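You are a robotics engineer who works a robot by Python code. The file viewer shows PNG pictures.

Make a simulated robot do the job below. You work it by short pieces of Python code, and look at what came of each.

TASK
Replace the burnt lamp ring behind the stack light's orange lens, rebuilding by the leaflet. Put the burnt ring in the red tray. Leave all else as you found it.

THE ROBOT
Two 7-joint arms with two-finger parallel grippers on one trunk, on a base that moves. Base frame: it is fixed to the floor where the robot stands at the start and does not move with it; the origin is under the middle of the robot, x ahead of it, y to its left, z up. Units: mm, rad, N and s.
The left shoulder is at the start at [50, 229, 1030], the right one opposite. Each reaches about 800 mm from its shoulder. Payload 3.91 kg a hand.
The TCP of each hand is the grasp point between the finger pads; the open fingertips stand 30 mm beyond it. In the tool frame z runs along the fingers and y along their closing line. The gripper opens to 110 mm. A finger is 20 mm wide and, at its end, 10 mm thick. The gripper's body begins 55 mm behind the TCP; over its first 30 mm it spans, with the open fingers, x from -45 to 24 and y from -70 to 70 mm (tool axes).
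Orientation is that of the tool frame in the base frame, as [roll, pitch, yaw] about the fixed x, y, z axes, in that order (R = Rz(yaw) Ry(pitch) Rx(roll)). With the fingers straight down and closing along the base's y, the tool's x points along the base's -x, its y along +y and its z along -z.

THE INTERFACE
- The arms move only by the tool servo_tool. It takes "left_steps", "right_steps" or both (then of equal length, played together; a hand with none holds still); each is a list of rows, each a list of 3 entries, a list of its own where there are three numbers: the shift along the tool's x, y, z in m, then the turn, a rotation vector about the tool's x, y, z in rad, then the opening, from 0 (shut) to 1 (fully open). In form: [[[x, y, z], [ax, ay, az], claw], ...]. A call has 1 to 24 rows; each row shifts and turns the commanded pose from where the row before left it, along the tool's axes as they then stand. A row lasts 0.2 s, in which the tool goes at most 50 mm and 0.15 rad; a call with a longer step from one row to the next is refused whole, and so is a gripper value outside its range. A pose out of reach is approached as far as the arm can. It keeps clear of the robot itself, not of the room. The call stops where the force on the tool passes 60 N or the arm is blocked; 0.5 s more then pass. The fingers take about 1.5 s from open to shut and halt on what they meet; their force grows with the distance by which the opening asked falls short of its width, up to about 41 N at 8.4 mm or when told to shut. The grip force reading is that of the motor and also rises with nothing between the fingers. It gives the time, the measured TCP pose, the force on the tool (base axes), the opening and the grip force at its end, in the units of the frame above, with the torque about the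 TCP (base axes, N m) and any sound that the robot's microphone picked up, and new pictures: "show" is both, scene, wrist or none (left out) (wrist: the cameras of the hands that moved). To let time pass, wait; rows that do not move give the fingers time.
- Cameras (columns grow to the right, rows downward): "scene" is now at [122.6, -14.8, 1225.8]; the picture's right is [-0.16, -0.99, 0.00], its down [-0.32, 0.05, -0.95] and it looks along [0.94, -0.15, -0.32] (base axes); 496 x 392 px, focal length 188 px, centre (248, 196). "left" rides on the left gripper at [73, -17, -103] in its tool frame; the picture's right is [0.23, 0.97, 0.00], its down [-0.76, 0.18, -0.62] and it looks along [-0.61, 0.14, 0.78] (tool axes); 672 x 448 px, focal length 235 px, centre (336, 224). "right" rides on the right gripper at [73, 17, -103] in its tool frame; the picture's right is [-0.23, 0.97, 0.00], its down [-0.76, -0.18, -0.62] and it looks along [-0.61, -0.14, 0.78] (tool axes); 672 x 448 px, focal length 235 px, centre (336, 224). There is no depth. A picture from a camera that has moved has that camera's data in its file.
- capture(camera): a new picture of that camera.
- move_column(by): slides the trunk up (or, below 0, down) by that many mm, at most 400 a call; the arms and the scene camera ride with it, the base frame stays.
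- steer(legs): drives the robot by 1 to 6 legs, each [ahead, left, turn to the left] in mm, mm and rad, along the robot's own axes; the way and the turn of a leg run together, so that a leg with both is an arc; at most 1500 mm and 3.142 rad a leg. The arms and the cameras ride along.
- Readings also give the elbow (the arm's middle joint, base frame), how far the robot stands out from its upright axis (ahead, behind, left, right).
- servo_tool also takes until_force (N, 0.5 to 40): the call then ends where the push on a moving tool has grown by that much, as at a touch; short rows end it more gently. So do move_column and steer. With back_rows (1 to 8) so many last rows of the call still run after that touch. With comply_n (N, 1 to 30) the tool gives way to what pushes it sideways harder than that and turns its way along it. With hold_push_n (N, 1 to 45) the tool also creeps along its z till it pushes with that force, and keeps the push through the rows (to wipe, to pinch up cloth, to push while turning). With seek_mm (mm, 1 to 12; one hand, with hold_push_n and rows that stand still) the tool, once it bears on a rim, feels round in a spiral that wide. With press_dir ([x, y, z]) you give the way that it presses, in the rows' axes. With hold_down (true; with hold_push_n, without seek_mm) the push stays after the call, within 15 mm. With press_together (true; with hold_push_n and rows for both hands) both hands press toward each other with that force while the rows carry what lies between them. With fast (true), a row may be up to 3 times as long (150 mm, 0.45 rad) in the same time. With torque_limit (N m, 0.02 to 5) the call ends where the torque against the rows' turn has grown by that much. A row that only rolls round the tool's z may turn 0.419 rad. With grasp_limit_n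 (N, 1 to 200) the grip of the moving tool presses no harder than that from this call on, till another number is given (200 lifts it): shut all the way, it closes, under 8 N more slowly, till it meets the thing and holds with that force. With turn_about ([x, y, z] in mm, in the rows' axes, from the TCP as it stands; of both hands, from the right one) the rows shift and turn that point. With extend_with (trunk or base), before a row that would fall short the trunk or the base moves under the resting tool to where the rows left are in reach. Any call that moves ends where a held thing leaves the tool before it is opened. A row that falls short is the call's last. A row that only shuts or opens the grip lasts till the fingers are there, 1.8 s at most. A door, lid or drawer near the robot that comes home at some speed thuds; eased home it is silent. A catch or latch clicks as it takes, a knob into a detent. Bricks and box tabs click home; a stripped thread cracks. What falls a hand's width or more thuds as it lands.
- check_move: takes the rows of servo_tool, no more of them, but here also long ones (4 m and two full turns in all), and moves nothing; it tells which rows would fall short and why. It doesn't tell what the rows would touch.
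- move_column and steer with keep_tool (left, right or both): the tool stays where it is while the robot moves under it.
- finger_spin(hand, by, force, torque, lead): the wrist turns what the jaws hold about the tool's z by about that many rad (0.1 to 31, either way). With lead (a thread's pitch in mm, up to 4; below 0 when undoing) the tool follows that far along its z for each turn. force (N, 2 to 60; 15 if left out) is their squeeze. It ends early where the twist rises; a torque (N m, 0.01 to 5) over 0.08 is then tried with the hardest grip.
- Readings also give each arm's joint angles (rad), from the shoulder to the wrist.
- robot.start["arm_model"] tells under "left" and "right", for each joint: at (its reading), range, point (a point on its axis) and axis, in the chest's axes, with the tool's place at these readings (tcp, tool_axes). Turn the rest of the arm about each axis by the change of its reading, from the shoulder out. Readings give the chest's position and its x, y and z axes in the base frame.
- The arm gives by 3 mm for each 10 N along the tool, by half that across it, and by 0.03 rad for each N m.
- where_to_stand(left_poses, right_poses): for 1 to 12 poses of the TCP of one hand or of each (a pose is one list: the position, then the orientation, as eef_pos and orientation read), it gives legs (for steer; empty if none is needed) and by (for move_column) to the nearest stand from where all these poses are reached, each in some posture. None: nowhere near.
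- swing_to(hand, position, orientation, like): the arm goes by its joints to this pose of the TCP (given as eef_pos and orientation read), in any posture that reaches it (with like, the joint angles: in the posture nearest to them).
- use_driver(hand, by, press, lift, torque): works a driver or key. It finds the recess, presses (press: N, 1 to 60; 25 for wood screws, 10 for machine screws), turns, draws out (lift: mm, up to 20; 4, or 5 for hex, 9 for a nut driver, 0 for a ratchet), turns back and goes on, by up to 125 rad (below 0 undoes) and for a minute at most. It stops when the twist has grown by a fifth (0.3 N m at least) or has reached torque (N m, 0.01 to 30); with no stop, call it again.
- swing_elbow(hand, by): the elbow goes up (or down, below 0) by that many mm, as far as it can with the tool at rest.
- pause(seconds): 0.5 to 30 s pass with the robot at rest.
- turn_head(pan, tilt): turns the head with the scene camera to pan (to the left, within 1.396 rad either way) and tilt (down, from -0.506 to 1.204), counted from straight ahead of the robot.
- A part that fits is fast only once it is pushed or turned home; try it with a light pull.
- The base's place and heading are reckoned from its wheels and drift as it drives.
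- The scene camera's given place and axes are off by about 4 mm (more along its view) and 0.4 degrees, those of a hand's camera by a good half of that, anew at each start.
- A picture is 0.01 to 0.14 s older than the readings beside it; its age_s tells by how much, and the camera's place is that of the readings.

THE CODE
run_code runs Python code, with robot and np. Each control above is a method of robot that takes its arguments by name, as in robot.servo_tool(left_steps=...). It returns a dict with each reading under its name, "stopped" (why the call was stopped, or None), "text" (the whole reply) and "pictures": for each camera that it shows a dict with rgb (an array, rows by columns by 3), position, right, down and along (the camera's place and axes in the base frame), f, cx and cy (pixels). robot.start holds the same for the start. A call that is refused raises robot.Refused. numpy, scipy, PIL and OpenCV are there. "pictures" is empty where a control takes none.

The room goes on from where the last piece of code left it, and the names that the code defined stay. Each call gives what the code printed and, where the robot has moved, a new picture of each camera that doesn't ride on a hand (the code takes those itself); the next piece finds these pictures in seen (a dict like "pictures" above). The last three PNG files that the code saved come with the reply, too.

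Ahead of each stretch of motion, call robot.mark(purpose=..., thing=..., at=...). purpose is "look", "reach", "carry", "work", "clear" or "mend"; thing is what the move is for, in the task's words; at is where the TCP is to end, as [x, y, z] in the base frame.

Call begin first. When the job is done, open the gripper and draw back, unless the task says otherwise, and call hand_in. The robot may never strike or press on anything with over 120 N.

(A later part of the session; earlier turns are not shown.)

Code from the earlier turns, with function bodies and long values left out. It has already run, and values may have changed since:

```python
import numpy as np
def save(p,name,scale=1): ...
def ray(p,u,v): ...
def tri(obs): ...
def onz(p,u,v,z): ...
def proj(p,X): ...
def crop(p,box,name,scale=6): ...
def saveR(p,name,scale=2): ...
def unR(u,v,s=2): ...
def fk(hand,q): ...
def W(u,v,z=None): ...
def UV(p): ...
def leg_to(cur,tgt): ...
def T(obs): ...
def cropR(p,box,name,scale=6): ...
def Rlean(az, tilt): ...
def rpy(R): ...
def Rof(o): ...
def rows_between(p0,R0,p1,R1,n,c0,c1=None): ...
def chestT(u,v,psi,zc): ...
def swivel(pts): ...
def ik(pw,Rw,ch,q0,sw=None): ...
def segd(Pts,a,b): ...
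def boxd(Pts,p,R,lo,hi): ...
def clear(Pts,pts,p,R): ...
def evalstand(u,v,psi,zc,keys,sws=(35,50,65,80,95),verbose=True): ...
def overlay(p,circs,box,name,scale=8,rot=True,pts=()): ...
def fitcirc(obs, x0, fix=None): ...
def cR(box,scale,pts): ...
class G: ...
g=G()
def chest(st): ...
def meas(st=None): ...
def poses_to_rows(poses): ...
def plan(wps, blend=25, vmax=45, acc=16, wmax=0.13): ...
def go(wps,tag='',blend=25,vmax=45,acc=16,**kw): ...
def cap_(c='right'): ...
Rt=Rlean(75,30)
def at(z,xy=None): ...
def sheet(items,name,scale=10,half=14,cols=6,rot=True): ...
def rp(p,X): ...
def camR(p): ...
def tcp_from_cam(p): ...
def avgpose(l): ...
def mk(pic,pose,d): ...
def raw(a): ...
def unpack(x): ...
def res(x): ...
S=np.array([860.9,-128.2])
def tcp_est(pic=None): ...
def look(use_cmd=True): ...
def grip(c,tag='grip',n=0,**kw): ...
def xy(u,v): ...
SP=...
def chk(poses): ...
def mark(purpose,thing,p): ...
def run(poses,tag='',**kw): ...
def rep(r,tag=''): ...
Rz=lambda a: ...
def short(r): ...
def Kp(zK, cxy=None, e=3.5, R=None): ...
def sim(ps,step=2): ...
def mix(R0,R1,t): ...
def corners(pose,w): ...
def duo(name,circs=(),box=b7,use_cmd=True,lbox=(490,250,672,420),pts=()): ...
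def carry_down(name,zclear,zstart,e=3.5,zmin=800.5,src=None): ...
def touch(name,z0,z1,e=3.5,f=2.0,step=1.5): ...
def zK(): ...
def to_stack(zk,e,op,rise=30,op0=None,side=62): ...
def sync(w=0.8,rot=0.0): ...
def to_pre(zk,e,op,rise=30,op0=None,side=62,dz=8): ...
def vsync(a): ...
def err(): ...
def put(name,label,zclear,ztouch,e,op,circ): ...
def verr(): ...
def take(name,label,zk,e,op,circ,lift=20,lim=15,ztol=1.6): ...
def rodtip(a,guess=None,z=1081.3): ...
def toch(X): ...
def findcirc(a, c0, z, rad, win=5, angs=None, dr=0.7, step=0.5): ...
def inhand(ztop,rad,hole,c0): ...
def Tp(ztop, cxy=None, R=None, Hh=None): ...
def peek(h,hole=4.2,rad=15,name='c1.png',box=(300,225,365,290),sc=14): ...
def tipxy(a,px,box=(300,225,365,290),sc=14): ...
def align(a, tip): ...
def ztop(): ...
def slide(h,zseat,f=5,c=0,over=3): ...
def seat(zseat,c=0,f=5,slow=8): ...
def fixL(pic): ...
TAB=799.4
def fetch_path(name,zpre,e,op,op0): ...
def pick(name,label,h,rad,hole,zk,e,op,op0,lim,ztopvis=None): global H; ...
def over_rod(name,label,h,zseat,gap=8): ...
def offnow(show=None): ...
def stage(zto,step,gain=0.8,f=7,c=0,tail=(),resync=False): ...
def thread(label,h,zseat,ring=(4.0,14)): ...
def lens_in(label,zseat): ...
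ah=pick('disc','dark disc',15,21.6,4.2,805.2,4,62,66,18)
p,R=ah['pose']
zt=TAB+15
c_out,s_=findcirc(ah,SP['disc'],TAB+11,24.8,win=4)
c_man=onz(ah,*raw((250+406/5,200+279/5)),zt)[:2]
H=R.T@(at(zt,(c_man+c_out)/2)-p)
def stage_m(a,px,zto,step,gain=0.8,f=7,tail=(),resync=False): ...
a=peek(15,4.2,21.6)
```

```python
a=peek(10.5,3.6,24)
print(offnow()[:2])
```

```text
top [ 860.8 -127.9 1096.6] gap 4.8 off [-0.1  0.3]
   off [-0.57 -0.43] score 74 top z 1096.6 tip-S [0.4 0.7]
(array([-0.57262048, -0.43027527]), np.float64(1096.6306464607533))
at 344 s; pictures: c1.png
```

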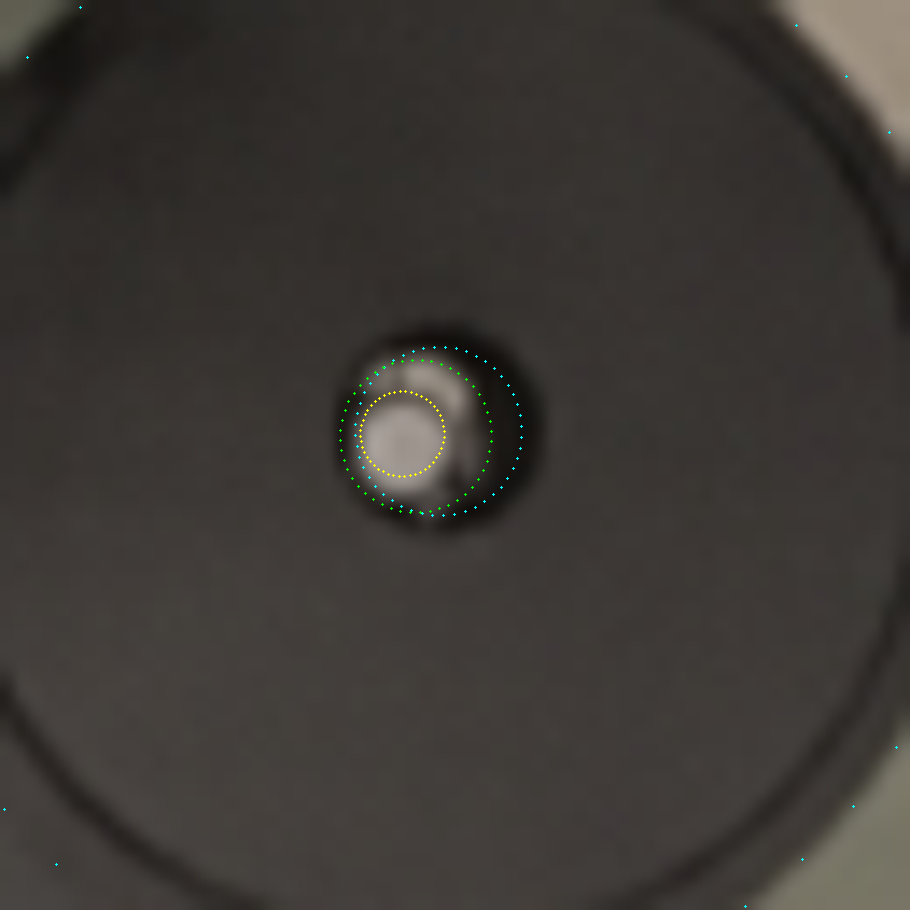

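```python
r=stage_m(a,(402,445),1070.5,4.5)
print(r['stopped'])
a=peek(15,3.6,24)
print(offnow()[:2])
```

```text
off [-0.3  -0.26]
down t 345.6  | p [ 860.2 -137.8 1092.1] err [ 0.6  1.7 -0.4] rot [ 0.  0. -1.] w 47.7 gf 15.2 F [0.4, -2.2, 0.0] T [-0.06, 0.0, -0.04] 
     q [1.738, 1.098, -1.702, 1.733, -1.244, 1.112, -0.513] el [ 108.7  -52.5 1252.2] zc 1227.8
None
top [ 861.7 -126.3 1070.1] gap -26.2 off [0.8 1.9]
   off [-0.01  0.56] score 121 top z 1070.1 tip-S [0.8 1.3]
(array([-0.00599598,  0.56228536]), np.float64(1070.1197797537627))
at 346 s; pictures: scene, c1.png
```

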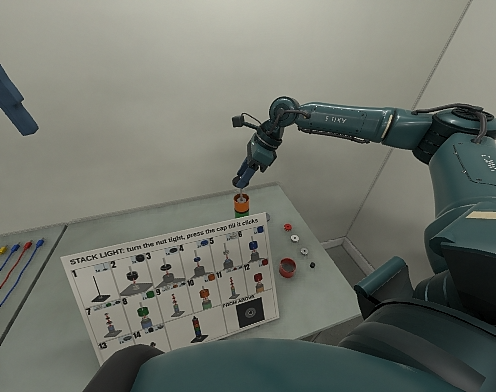

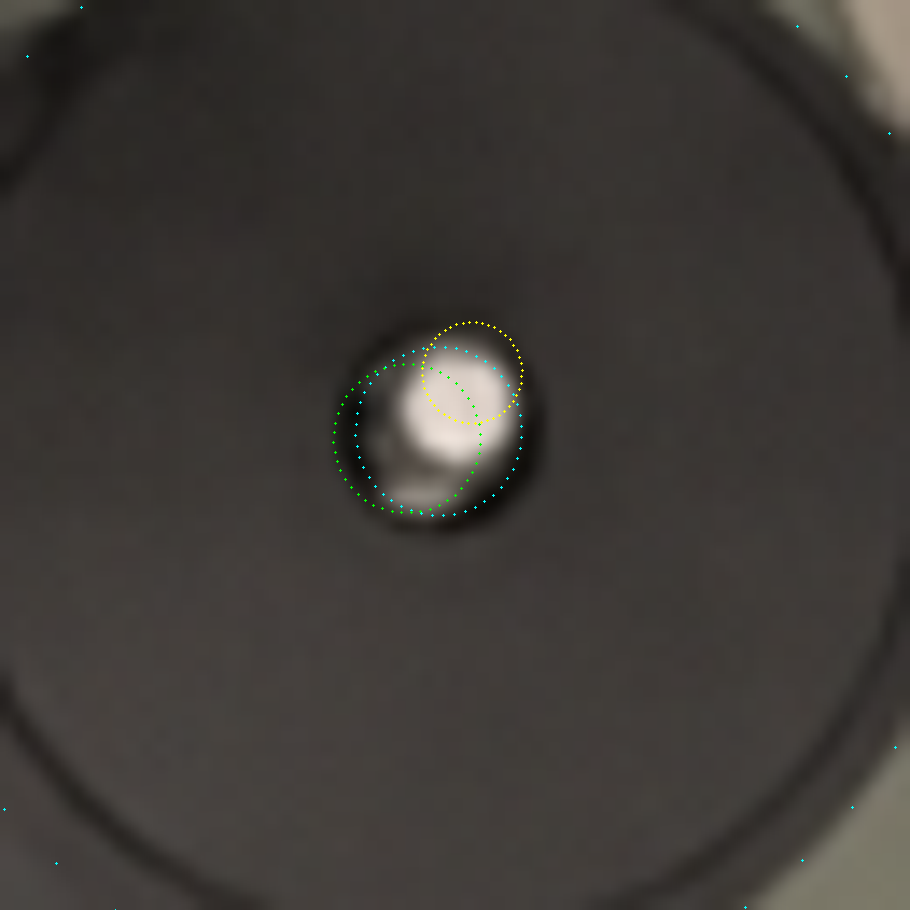

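```python
r=stage(1014.5,5,gain=1.0,tail=np.arange(1012.5,1002.5,-1.5),f=6)
print(r['stopped'],'ztop',ztop())
a=duo('c1.png',[(at(1005),24,(0,255,0))],use_cmd=False)
print(offnow()[:2])
```

```text
off [-0.01  0.56] score 122 top z 1070.1 tip-S [0.8 1.3]
down t 346.8 STOP: stopped in row 3 (right hand): the force on the tool changed by as much as was asked; the commanded pose now lies on the row's line, as far along as the tool got | p [ 859.4 -139.2 1091.5] err [-0.2  0.2 -0.3] rot [2. 3. 2.] w 47.7 gf 15.3 F [-0.6, -1.0, 0.2] T [-0.01, -0.01, 0.0] 
     q [1.731, 1.1, -1.698, 1.733, -1.246, 1.108, -0.515] el [ 110.2  -51.2 1250.7] zc 1227.8
stopped in row 3 (right hand): the force on the tool changed by as much as was asked; the commanded pose now lies on the row's line, as far along as the tool got ztop 1069.7797034767364
   off [-0.07  0.58] score 120 top z 1069.4 tip-S [-0.   0.4]
(array([-0.06942439,  0.58135207]), np.float64(1069.3824432286863))
at 347 s; pictures: scene, c1.png
```

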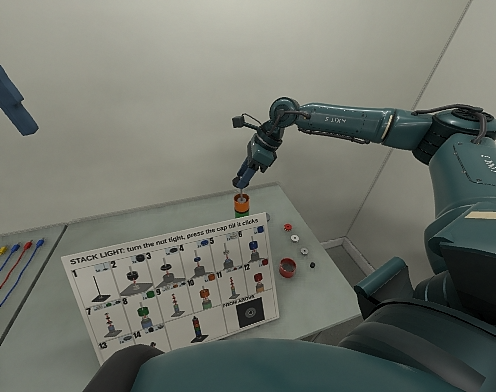

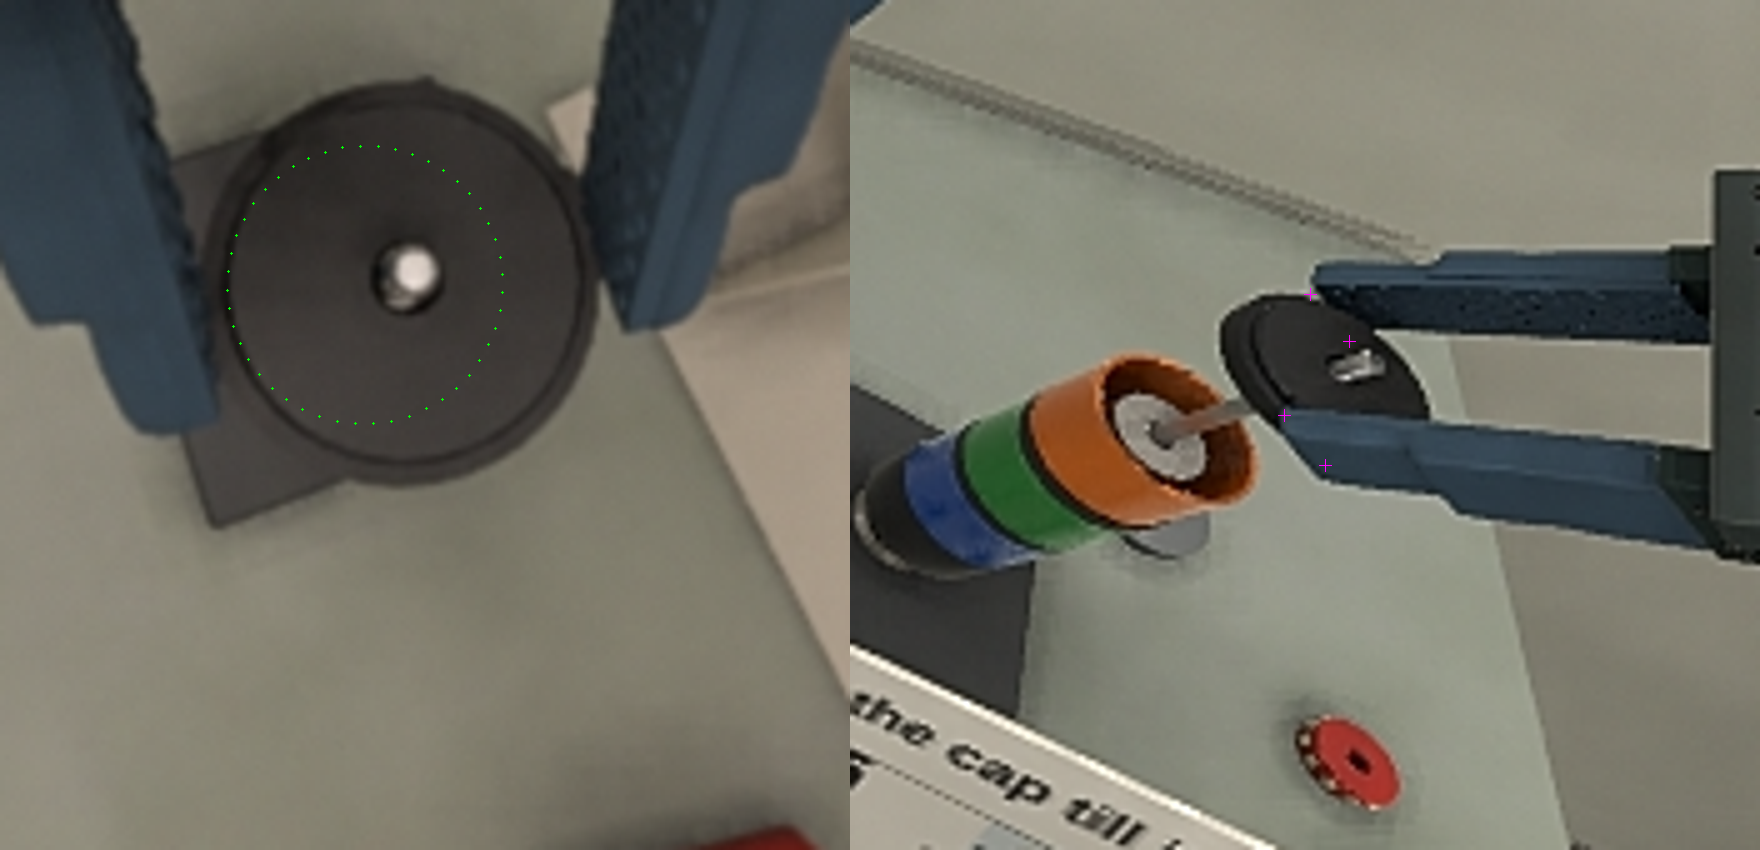

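```python
a=peek(15,4.4,24)
print(offnow()[:2])
for rad,z in [(4.4,ztop()),(21.3,ztop()),(24,ztop()-3.5)]:
    print(rad,findcirc(a,S,z,rad,win=3))
p,R=a['pose'];print(p+R@H)
r=robot.pause(seconds=0.5) if False else None
```

```text
top [ 860.8 -127.2 1069.4] gap -26.9 off [-0.1  1. ]
   off [-0.07  0.58] score 114 top z 1069.4 tip-S [-0.   0.4]
(array([-0.06942439,  0.58135207]), np.float64(1069.3824432286863))
4.4 (array([ 861.3, -126.7]), np.float64(7.85))
21.3 (array([ 860.2, -130.3]), np.float64(4.62))
24 (array([ 859.4, -127.5]), np.float64(5.97))
[ 860.80471231 -127.22692391 1069.38244323]
at 347 s; pictures: c1.png
```

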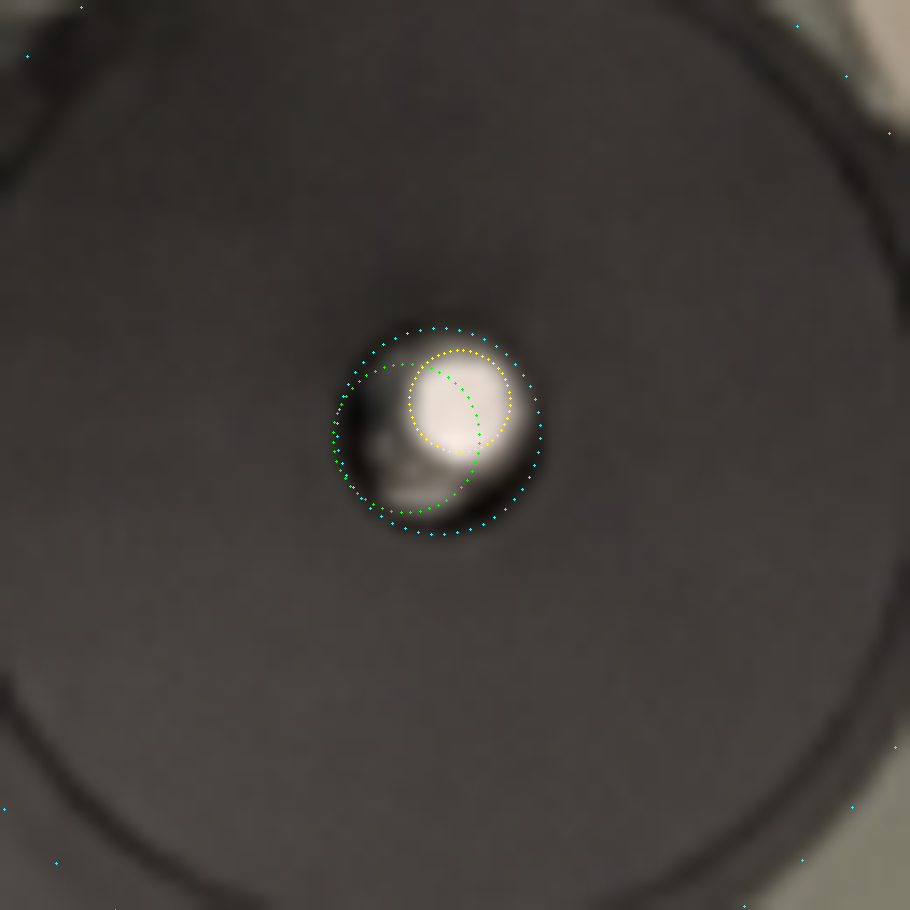

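```python
r=stage(1014.5,5,gain=1.6,tail=np.arange(1012.5,1002.5,-1.5),f=6)
print(r['stopped'],'ztop',ztop())
a=duo('c1.png',[(at(1005),24,(0,255,0))],use_cmd=False)
print(offnow()[:2])
```

```text
off [-0.07  0.58] score 102 top z 1069.4 tip-S [-0.   0.4]
down t 351.1 STOP: stopped in row 19 (right hand): the force on the tool changed by as much as was asked; the commanded pose now lies on the row's line, as far along as the tool got | p [ 859.9 -140.2 1031.2] err [ 0.3 -0.7  0.7] rot [4. 3. 2.] w 47.7 gf 14.7 F [0.3, 1.1, 0.9] T [0.06, -0.02, -0.01] 
     q [1.606, 1.1, -1.728, 1.731, -1.304, 0.981, -0.553] el [ 112.2  -53.7 1232.4] zc 1227.7
stopped in row 19 (right hand): the force on the tool changed by as much as was asked; the commanded pose now lies on the row's line, as far along as the tool got ztop 1008.4886987934505
   off [ 0.25 -0.51] score 117 top z 1008.5 tip-S [-0.5  0.1]
(array([ 0.2523936 , -0.51166877]), np.float64(1008.5288305439944))
at 351 s; pictures: scene, c1.png
```

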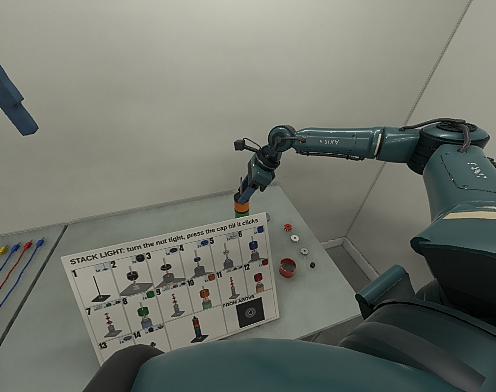

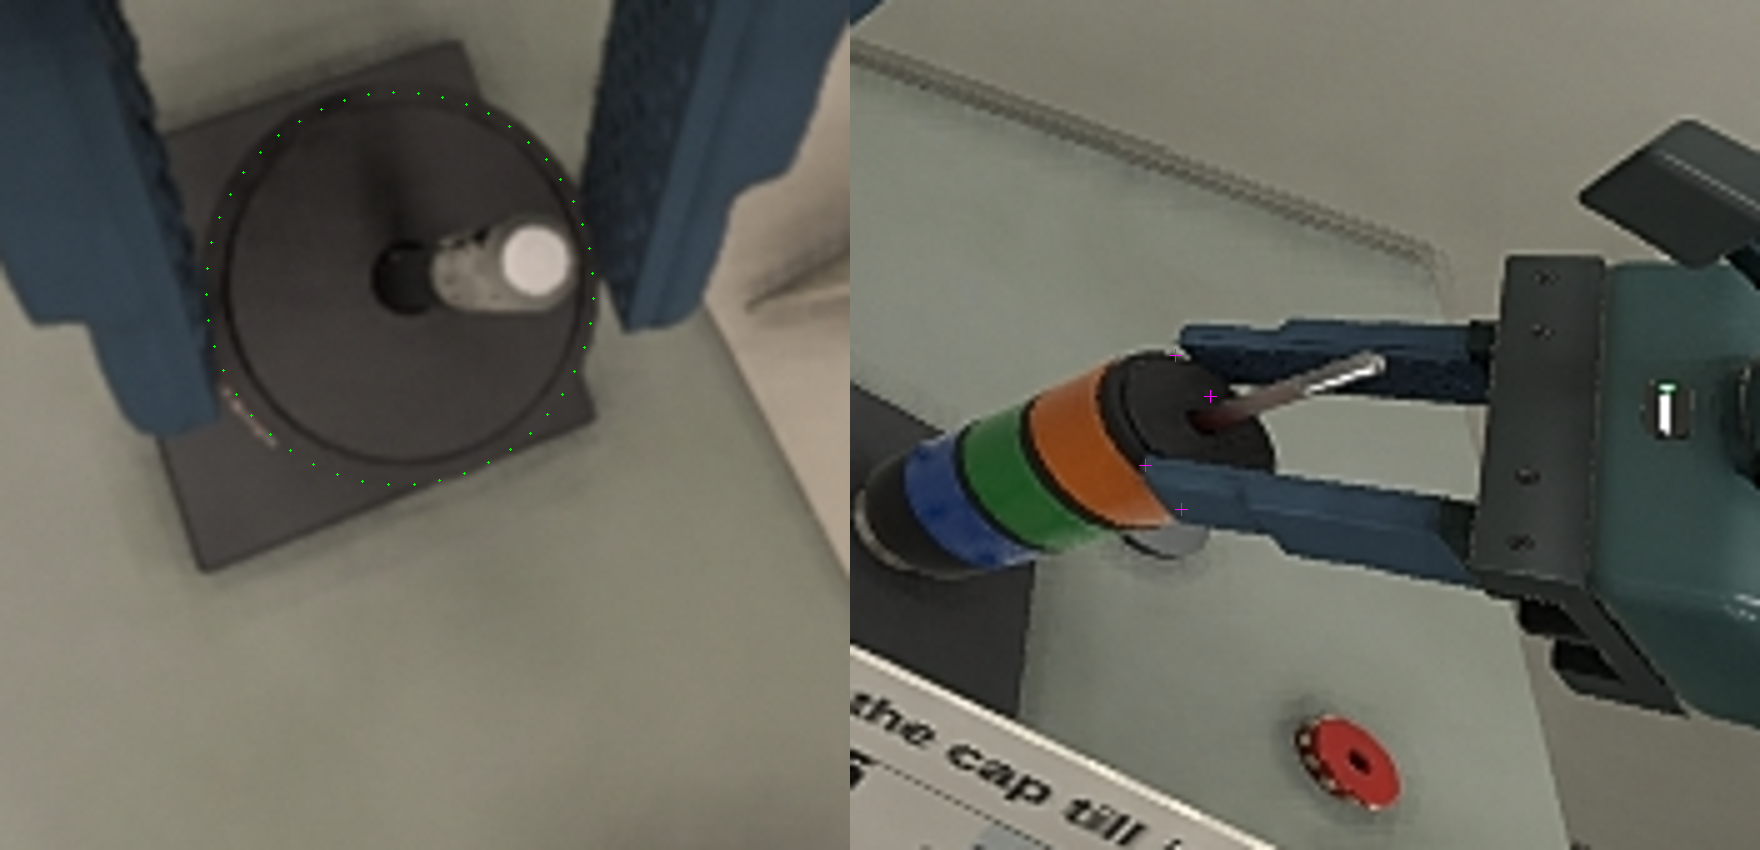

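```python
mark('clear','dark disc',g.p)
grip(66,'open')
duo('c2.png',[(at(1005),24,(0,255,0))],use_cmd=False)
ah=pick('redring','red lamp ring',12,15,4.2,801.8,5.5,40,66,20)
print(H)
```

```text
open t 351.7  | p [ 858.8 -141.3 1031.2] err [-0.8 -1.8  0.7] rot [ 4.  3. -0.] w 65.7 gf 0.1 F [0.5, 0.5, -0.5] T [-0.01, 0.01, 0.0] 
     q [1.606, 1.103, -1.726, 1.733, -1.304, 0.983, -0.555] el [ 111.6  -51.7 1233.3] zc 1227.7
     > right_mean force: [0.01, 0.42, 0.65]
check 11 every row is in reach
to redring t 354.4  | p [ 875.9 -325.3  846.2] err [-2.9 -1.1 -3.2] rot [1. 4. 5.] w 49.6 gf 0.1 F [0.1, -0.2, -0.2] T [-0.01, -0.02, 0.04] 
     q [1.176, 1.227, -1.785, 1.293, -0.892, 0.791, -1.44] el [  69.5  -79.4 1176.9] zc 1230.5
sync [-2.2  -1.34 -3.03]
found [ 878.74 -311.7 ] 6.68 moved [-1.4  0.7]
down t 355.5  | p [ 878.5 -323.4  831.6] err [ 1.1  0.1 -1.2] rot [ 2.  3. -6.] w 39.7 gf 0.0 F [-0.1, -0.1, -0.2] T [-0.01, 0.03, -0.02] 
     q [1.143, 1.199, -1.78, 1.26, -0.873, 0.768, -1.459] el [  73.2  -73.7 1174.1] zc 1230.5
err [ 1.2  0.  -0.7]
grip t 356.6  | p [ 878.5 -323.3  831.6] err [ 1.1  0.2 -1.2] rot [-0.  3. -6.] w 28.7 gf 20.0 F [0.6, -0.6, 0.5] T [0.03, 0.02, 0.0] 
     q [1.143, 1.199, -1.78, 1.26, -0.873, 0.768, -1.459] el [  73.2  -73.7 1174.1] zc 1230.5
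     > right_mean force: [0.4, -0.04, -0.03]
in hand [ 880.14 -312.1 ] 6.17 [ 879.94 -311.7 ] 6.57 tool [-2.300e-01  2.000e-02  2.381e+01] top over corner 10.2
[-0.23359926  0.02422377 23.80771869]
at 357 s; pictures: scene, c2.png, c3.png, c1.png
```

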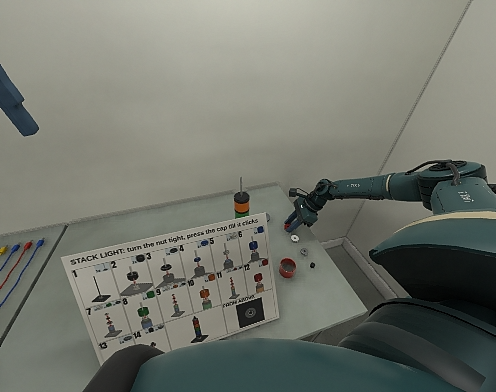

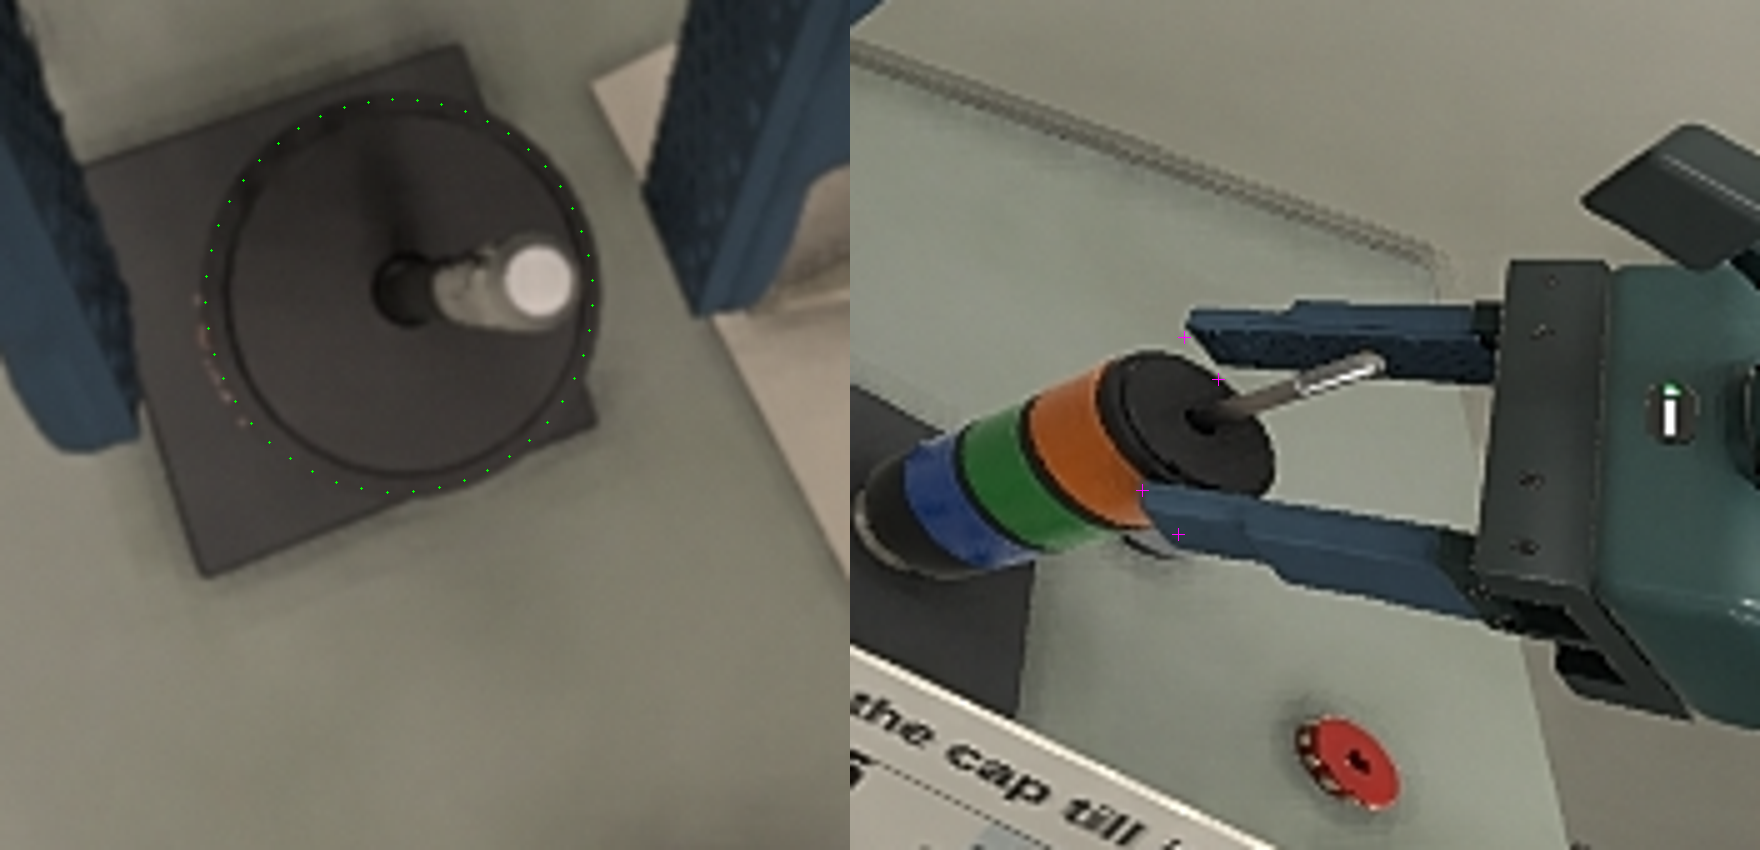

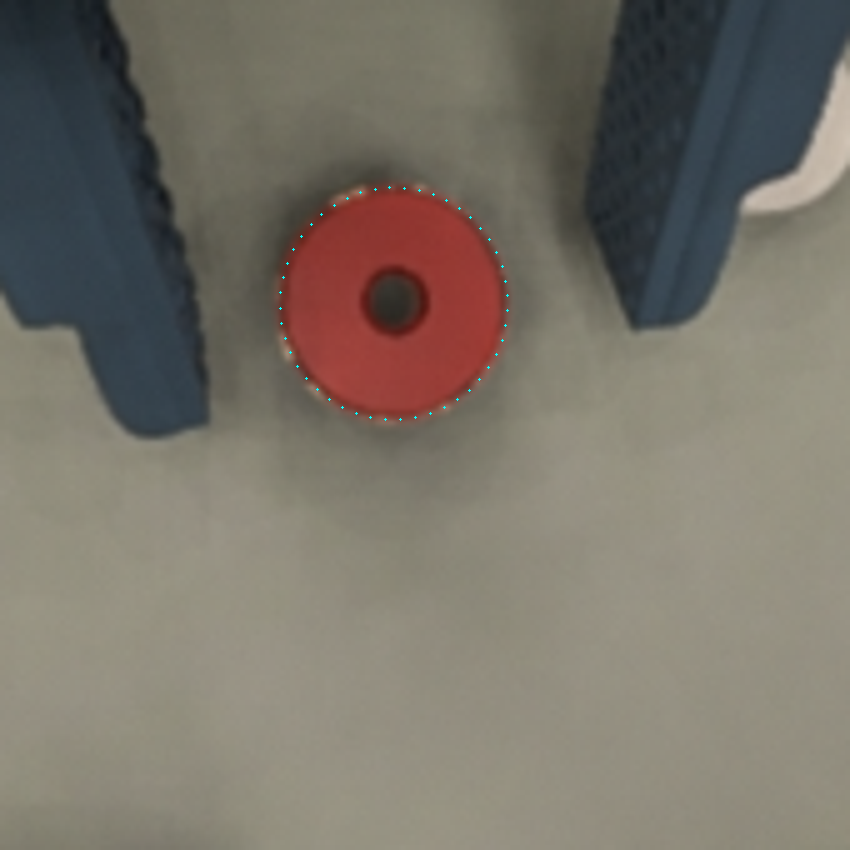

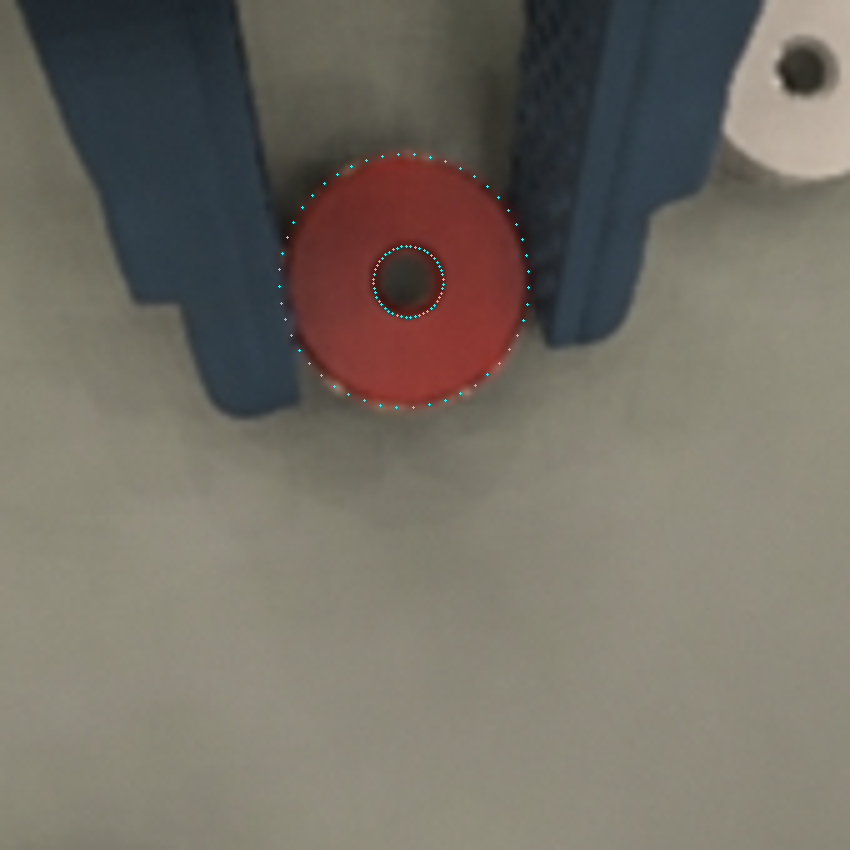

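```python
over_rod('redring','red lamp ring',12,1020.7,gap=7)
a=peek(12,4.2,15)
print(offnow()[:2])
```

```text
check 15 every row is in reach
over rod t 360.0  | p [ 860.2 -139.6 1122.7] err [0.7 0.2 1.7] rot [ 2.  3. -5.] w 28.5 gf 19.5 F [-0.8, 0.2, 0.2] T [0.01, -0.01, 0.0] 
     q [1.747, 1.093, -1.627, 1.717, -1.234, 1.19, -0.489] el [ 112.4  -47.9 1257.2] zc 1231.9
top [ 861.6 -127.4 1101.5] gap 8.2 off [0.7 0.8]
   off [0.87 0.81] score 92 top z 1101.5 tip-S [-0.1 -0. ]
(array([0.86743494, 0.80530057]), np.float64(1101.4606832934476))
at 360 s; pictures: scene, c1.png
```

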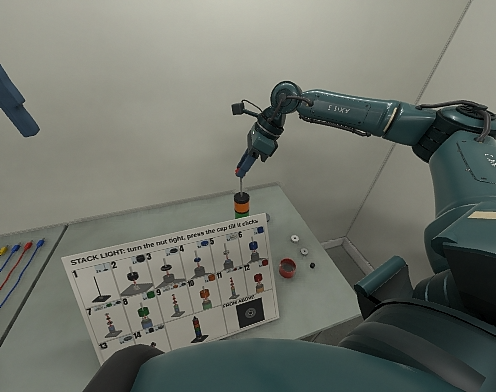

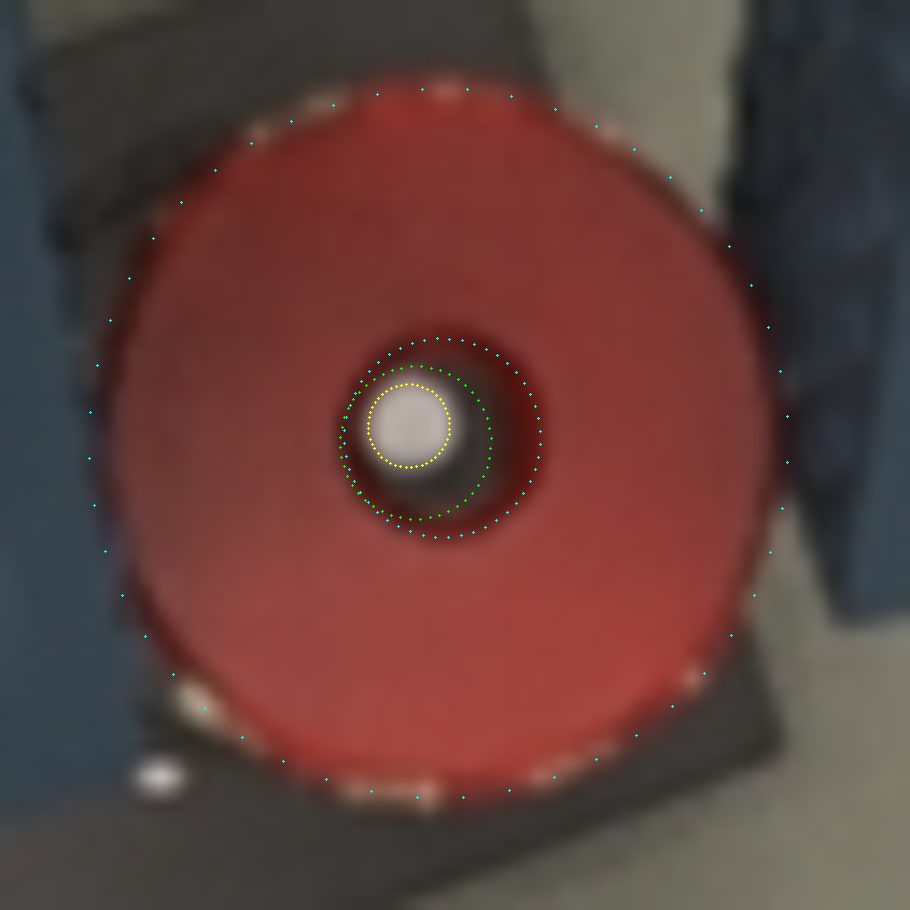

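```python
ok=thread('red lamp ring',12,1020.7,(4.2,15));print(ok)
```

```text
off [0.87 0.81] score 95 top z 1101.5 tip-S [-0.1 -0. ]
down t 361.2  | p [ 860.1 -140.7 1115.4] err [ 0.6 -0.9  0.4] rot [-0.  4. -4.] w 28.5 gf 19.6 F [0.0, 0.1, -0.5] T [0.02, 0.0, 0.01] 
     q [1.733, 1.101, -1.63, 1.726, -1.241, 1.176, -0.494] el [ 109.6  -54.2 1255.2] zc 1231.9
   off [ 0.41 -0.89] score 84 top z 1094.8 tip-S [ 0.1 -0. ]
down t 363.1  | p [ 859.9 -139.4 1087.3] err [ 0.4  0.4 -0.9] rot [-0.  4. -4.] w 28.5 gf 19.1 F [-0.8, -0.8, -0.2] T [-0.05, 0.04, 0.0] 
     q [1.679, 1.103, -1.646, 1.733, -1.271, 1.119, -0.506] el [ 109.2  -54.9 1249. ] zc 1231.9
   off [0.5  0.08] score 114 top z 1066.8 tip-S [0.1 0.1]
down t 366.8 STOP: stopped in row 16 (right hand): the force on the tool changed by as much as was asked; the commanded pose now lies on the row's line, as far along as the tool got | p [ 859.8 -138.4 1042.9] err [0.3 1.4 0.6] rot [ 1. -2. -3.] w 28.5 gf 19.4 F [-2.1, -1.2, 0.0] T [-0.02, 0.01, 0.05] 
     q [1.588, 1.101, -1.669, 1.735, -1.319, 1.023, -0.534] el [ 111.4  -51.3 1231.7] zc 1231.8
ztop 1021.6 expected 1020.7
True
at 367 s; pictures: scene, c1.png
```

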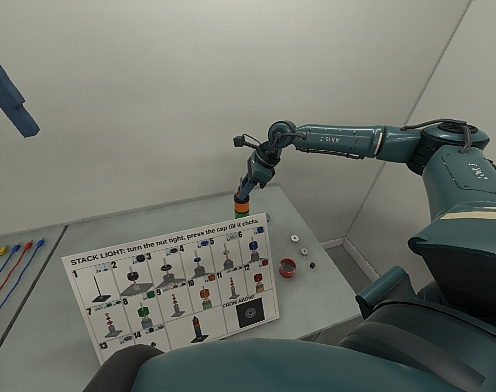

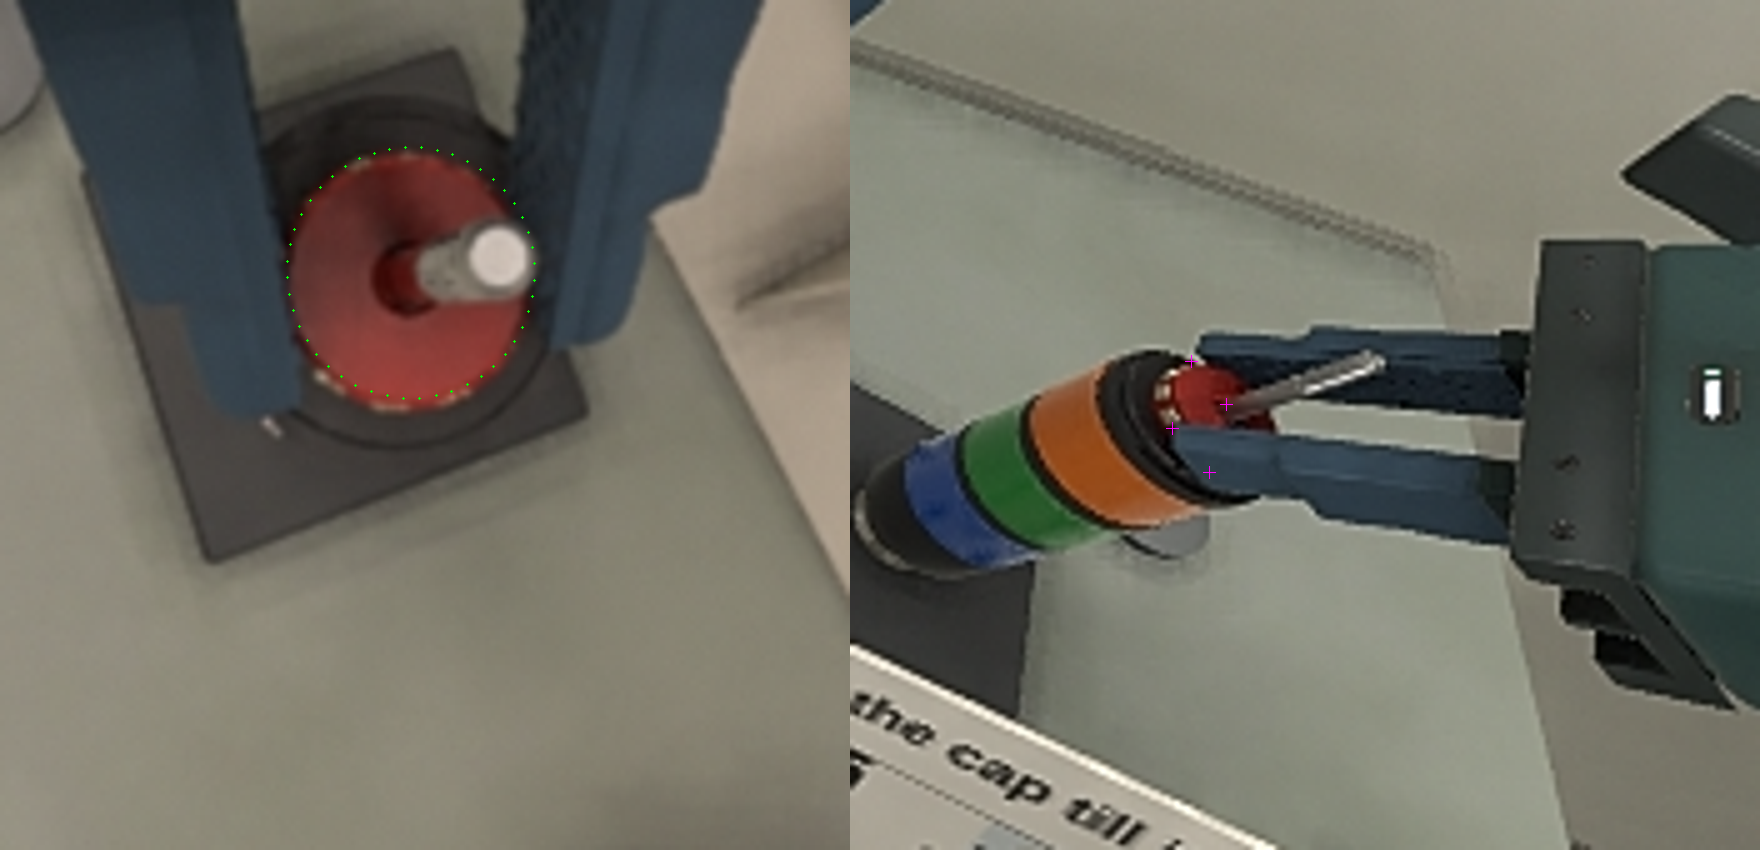

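```python
mark('clear','red lamp ring',g.p)
grip(44,'open')
duo('c2.png',[(at(1020.7),15,(0,255,0))],use_cmd=False)
ah=pick('w1','white spacer',13,14,4.0,802.3,5.5,40,44,18)
print(H)
```

```text
open t 367.4  | p [ 859.3 -138.9 1041.6] err [-0.2  0.9 -0.7] rot [ 1. -2. -3.] w 44.2 gf 0.0 F [-0.4, -0.3, 0.2] T [0.01, 0.01, -0.01] 
     q [1.588, 1.1, -1.669, 1.733, -1.321, 1.023, -0.531] el [ 110.4  -51.8 1233.4] zc 1231.9
     > right_mean force: [-1.01, 0.04, -0.1]
check 11 every row is in reach
to w1 t 370.1  | p [ 819.2 -332.5  849.9] err [-0.5  2.3 -0.5] rot [ 0. -1. -0.] w 49.3 gf 0.1 F [-0.5, 0.5, 0.2] T [-0.03, -0.01, -0.03] 
     q [1.246, 1.389, -1.915, 1.559, -0.963, 0.67, -1.368] el [  31.7 -106.  1198.7] zc 1230.0
sync [ 0.88  1.3  -0.68]
found [ 822.46 -321.25] 10.42 moved [1.4 1.8]
down t 371.1  | p [ 820.4 -334.9  834.2] err [-0.7 -1.9  0.9] rot [ 0. -1. -0.] w 40.3 gf 0.0 F [0.3, 0.3, -0.3] T [0.03, 0.06, -0.03] 
     q [1.204, 1.361, -1.911, 1.52, -0.922, 0.644, -1.417] el [  38.5 -101.5 1193.5] zc 1230.1
err [-0.9 -1.4  0.9]
grip t 372.5  | p [ 820.4 -334.9  834.3] err [-0.7 -1.9  1. ] rot [ 0. -1. -0.] w 27.0 gf 15.3 F [-0.6, 0.0, 0.9] T [-0.05, 0.0, -0.01] 
     q [1.204, 1.361, -1.911, 1.52, -0.922, 0.644, -1.415] el [  38.5 -101.5 1193.5] zc 1230.0
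     > right_mean force: [0.06, -0.03, -0.02]
in hand [ 821.81 -320.95] 9.62 [ 821.91 -320.45] 9.6 tool [ 1.2   0.08 25.94] top over corner 9.1
[ 1.203089    0.07697679 25.94323174]
at 373 s; pictures: scene, c2.png, c3.png, c1.png
```

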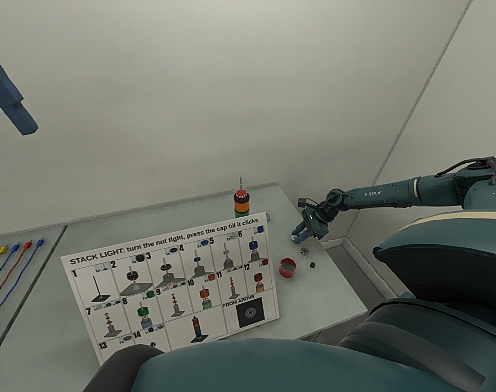

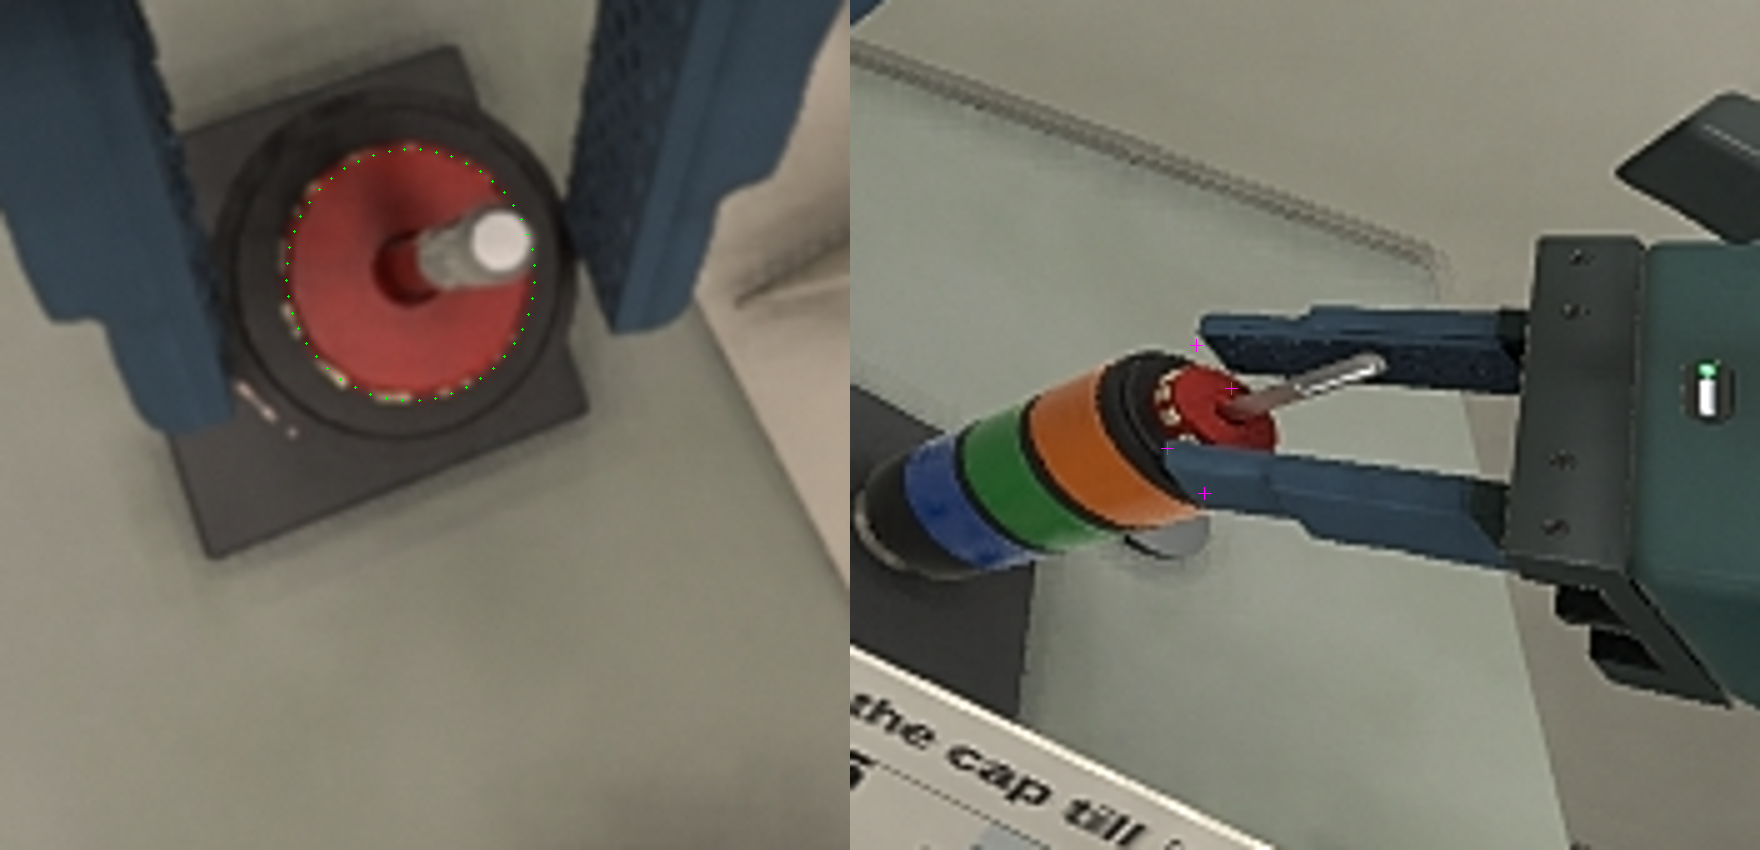

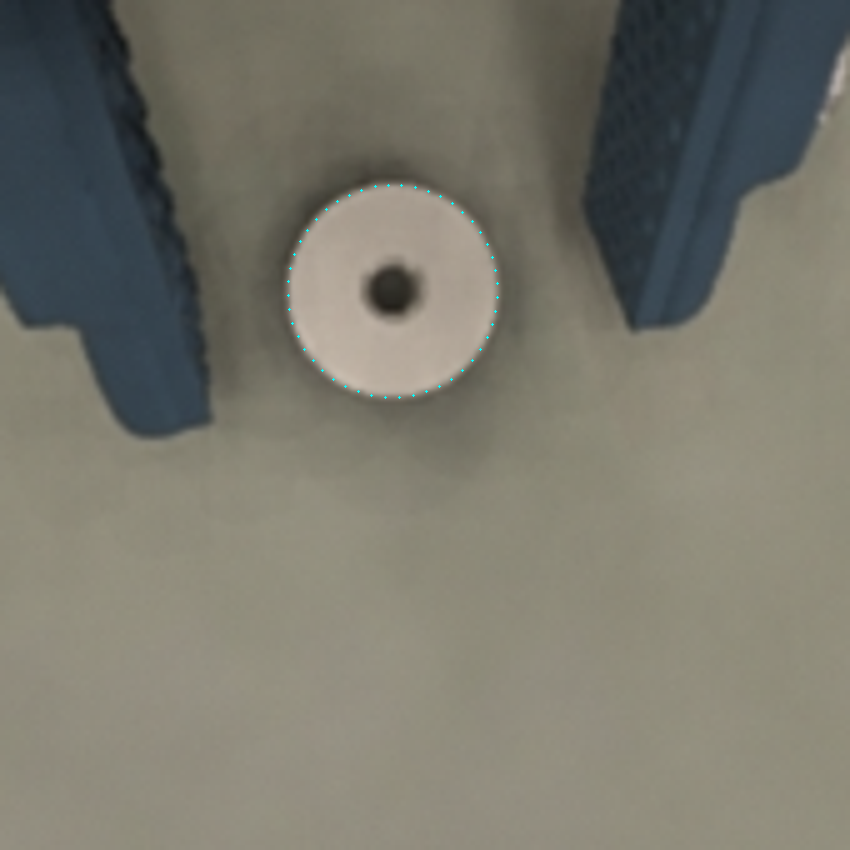

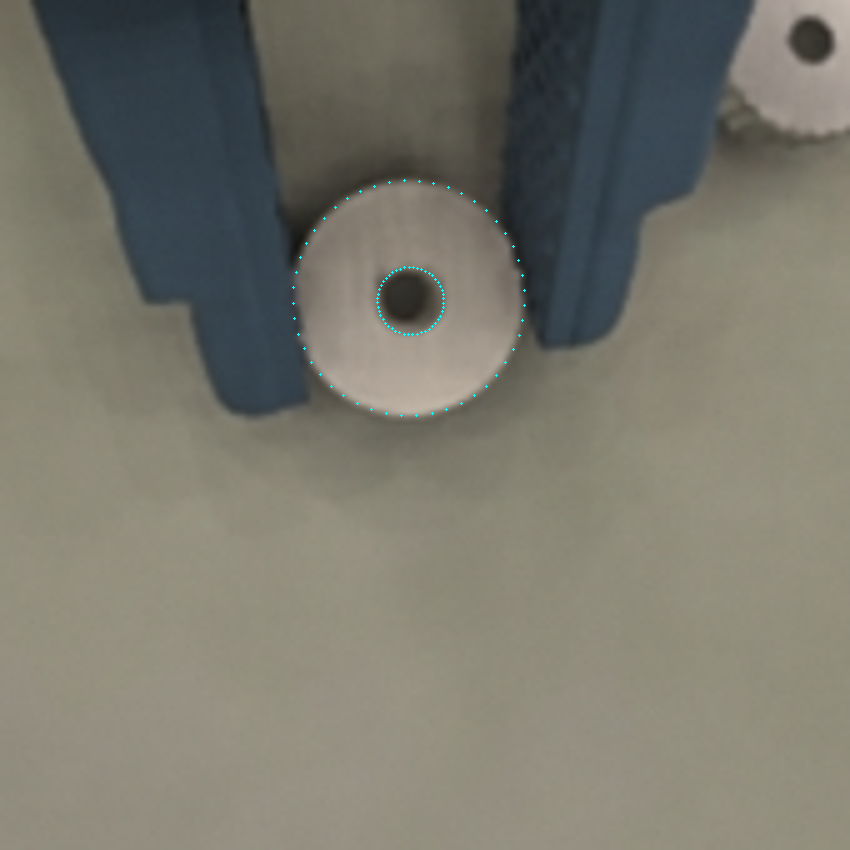

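```python
pp,RR=ah['pose'];H=RR.T@(at(TAB+13,np.array([821.85,-320.75]))-pp);print(H)
over_rod('w1','white spacer',13,1033.7,gap=7)
a=peek(13,4.0,14)
print(offnow()[:2])
```

```text
[ 0.93921091  0.05247538 25.79036567]
check 15 every row is in reach
over rod t 376.0  | p [ 858.2 -142.5 1123.4] err [-1.1 -0.7  0.2] rot [ 0. -2. -1.] w 27.0 gf 14.5 F [-0.6, 0.0, 0.2] T [0.01, -0.01, 0.01] 
     q [1.709, 1.105, -1.569, 1.73, -1.255, 1.211, -0.483] el [ 109.   -51.3 1253.7] zc 1229.8
top [ 859.8 -128.1 1101.8] gap 7.5 off [-1.1  0.1]
   off [-0.66  0.02] score 58 top z 1101.8 tip-S [-0.4  0.1]
(array([-0.65726372,  0.02342629]), np.float64(1101.7505665911042))
at 376 s; pictures: scene, c1.png
```

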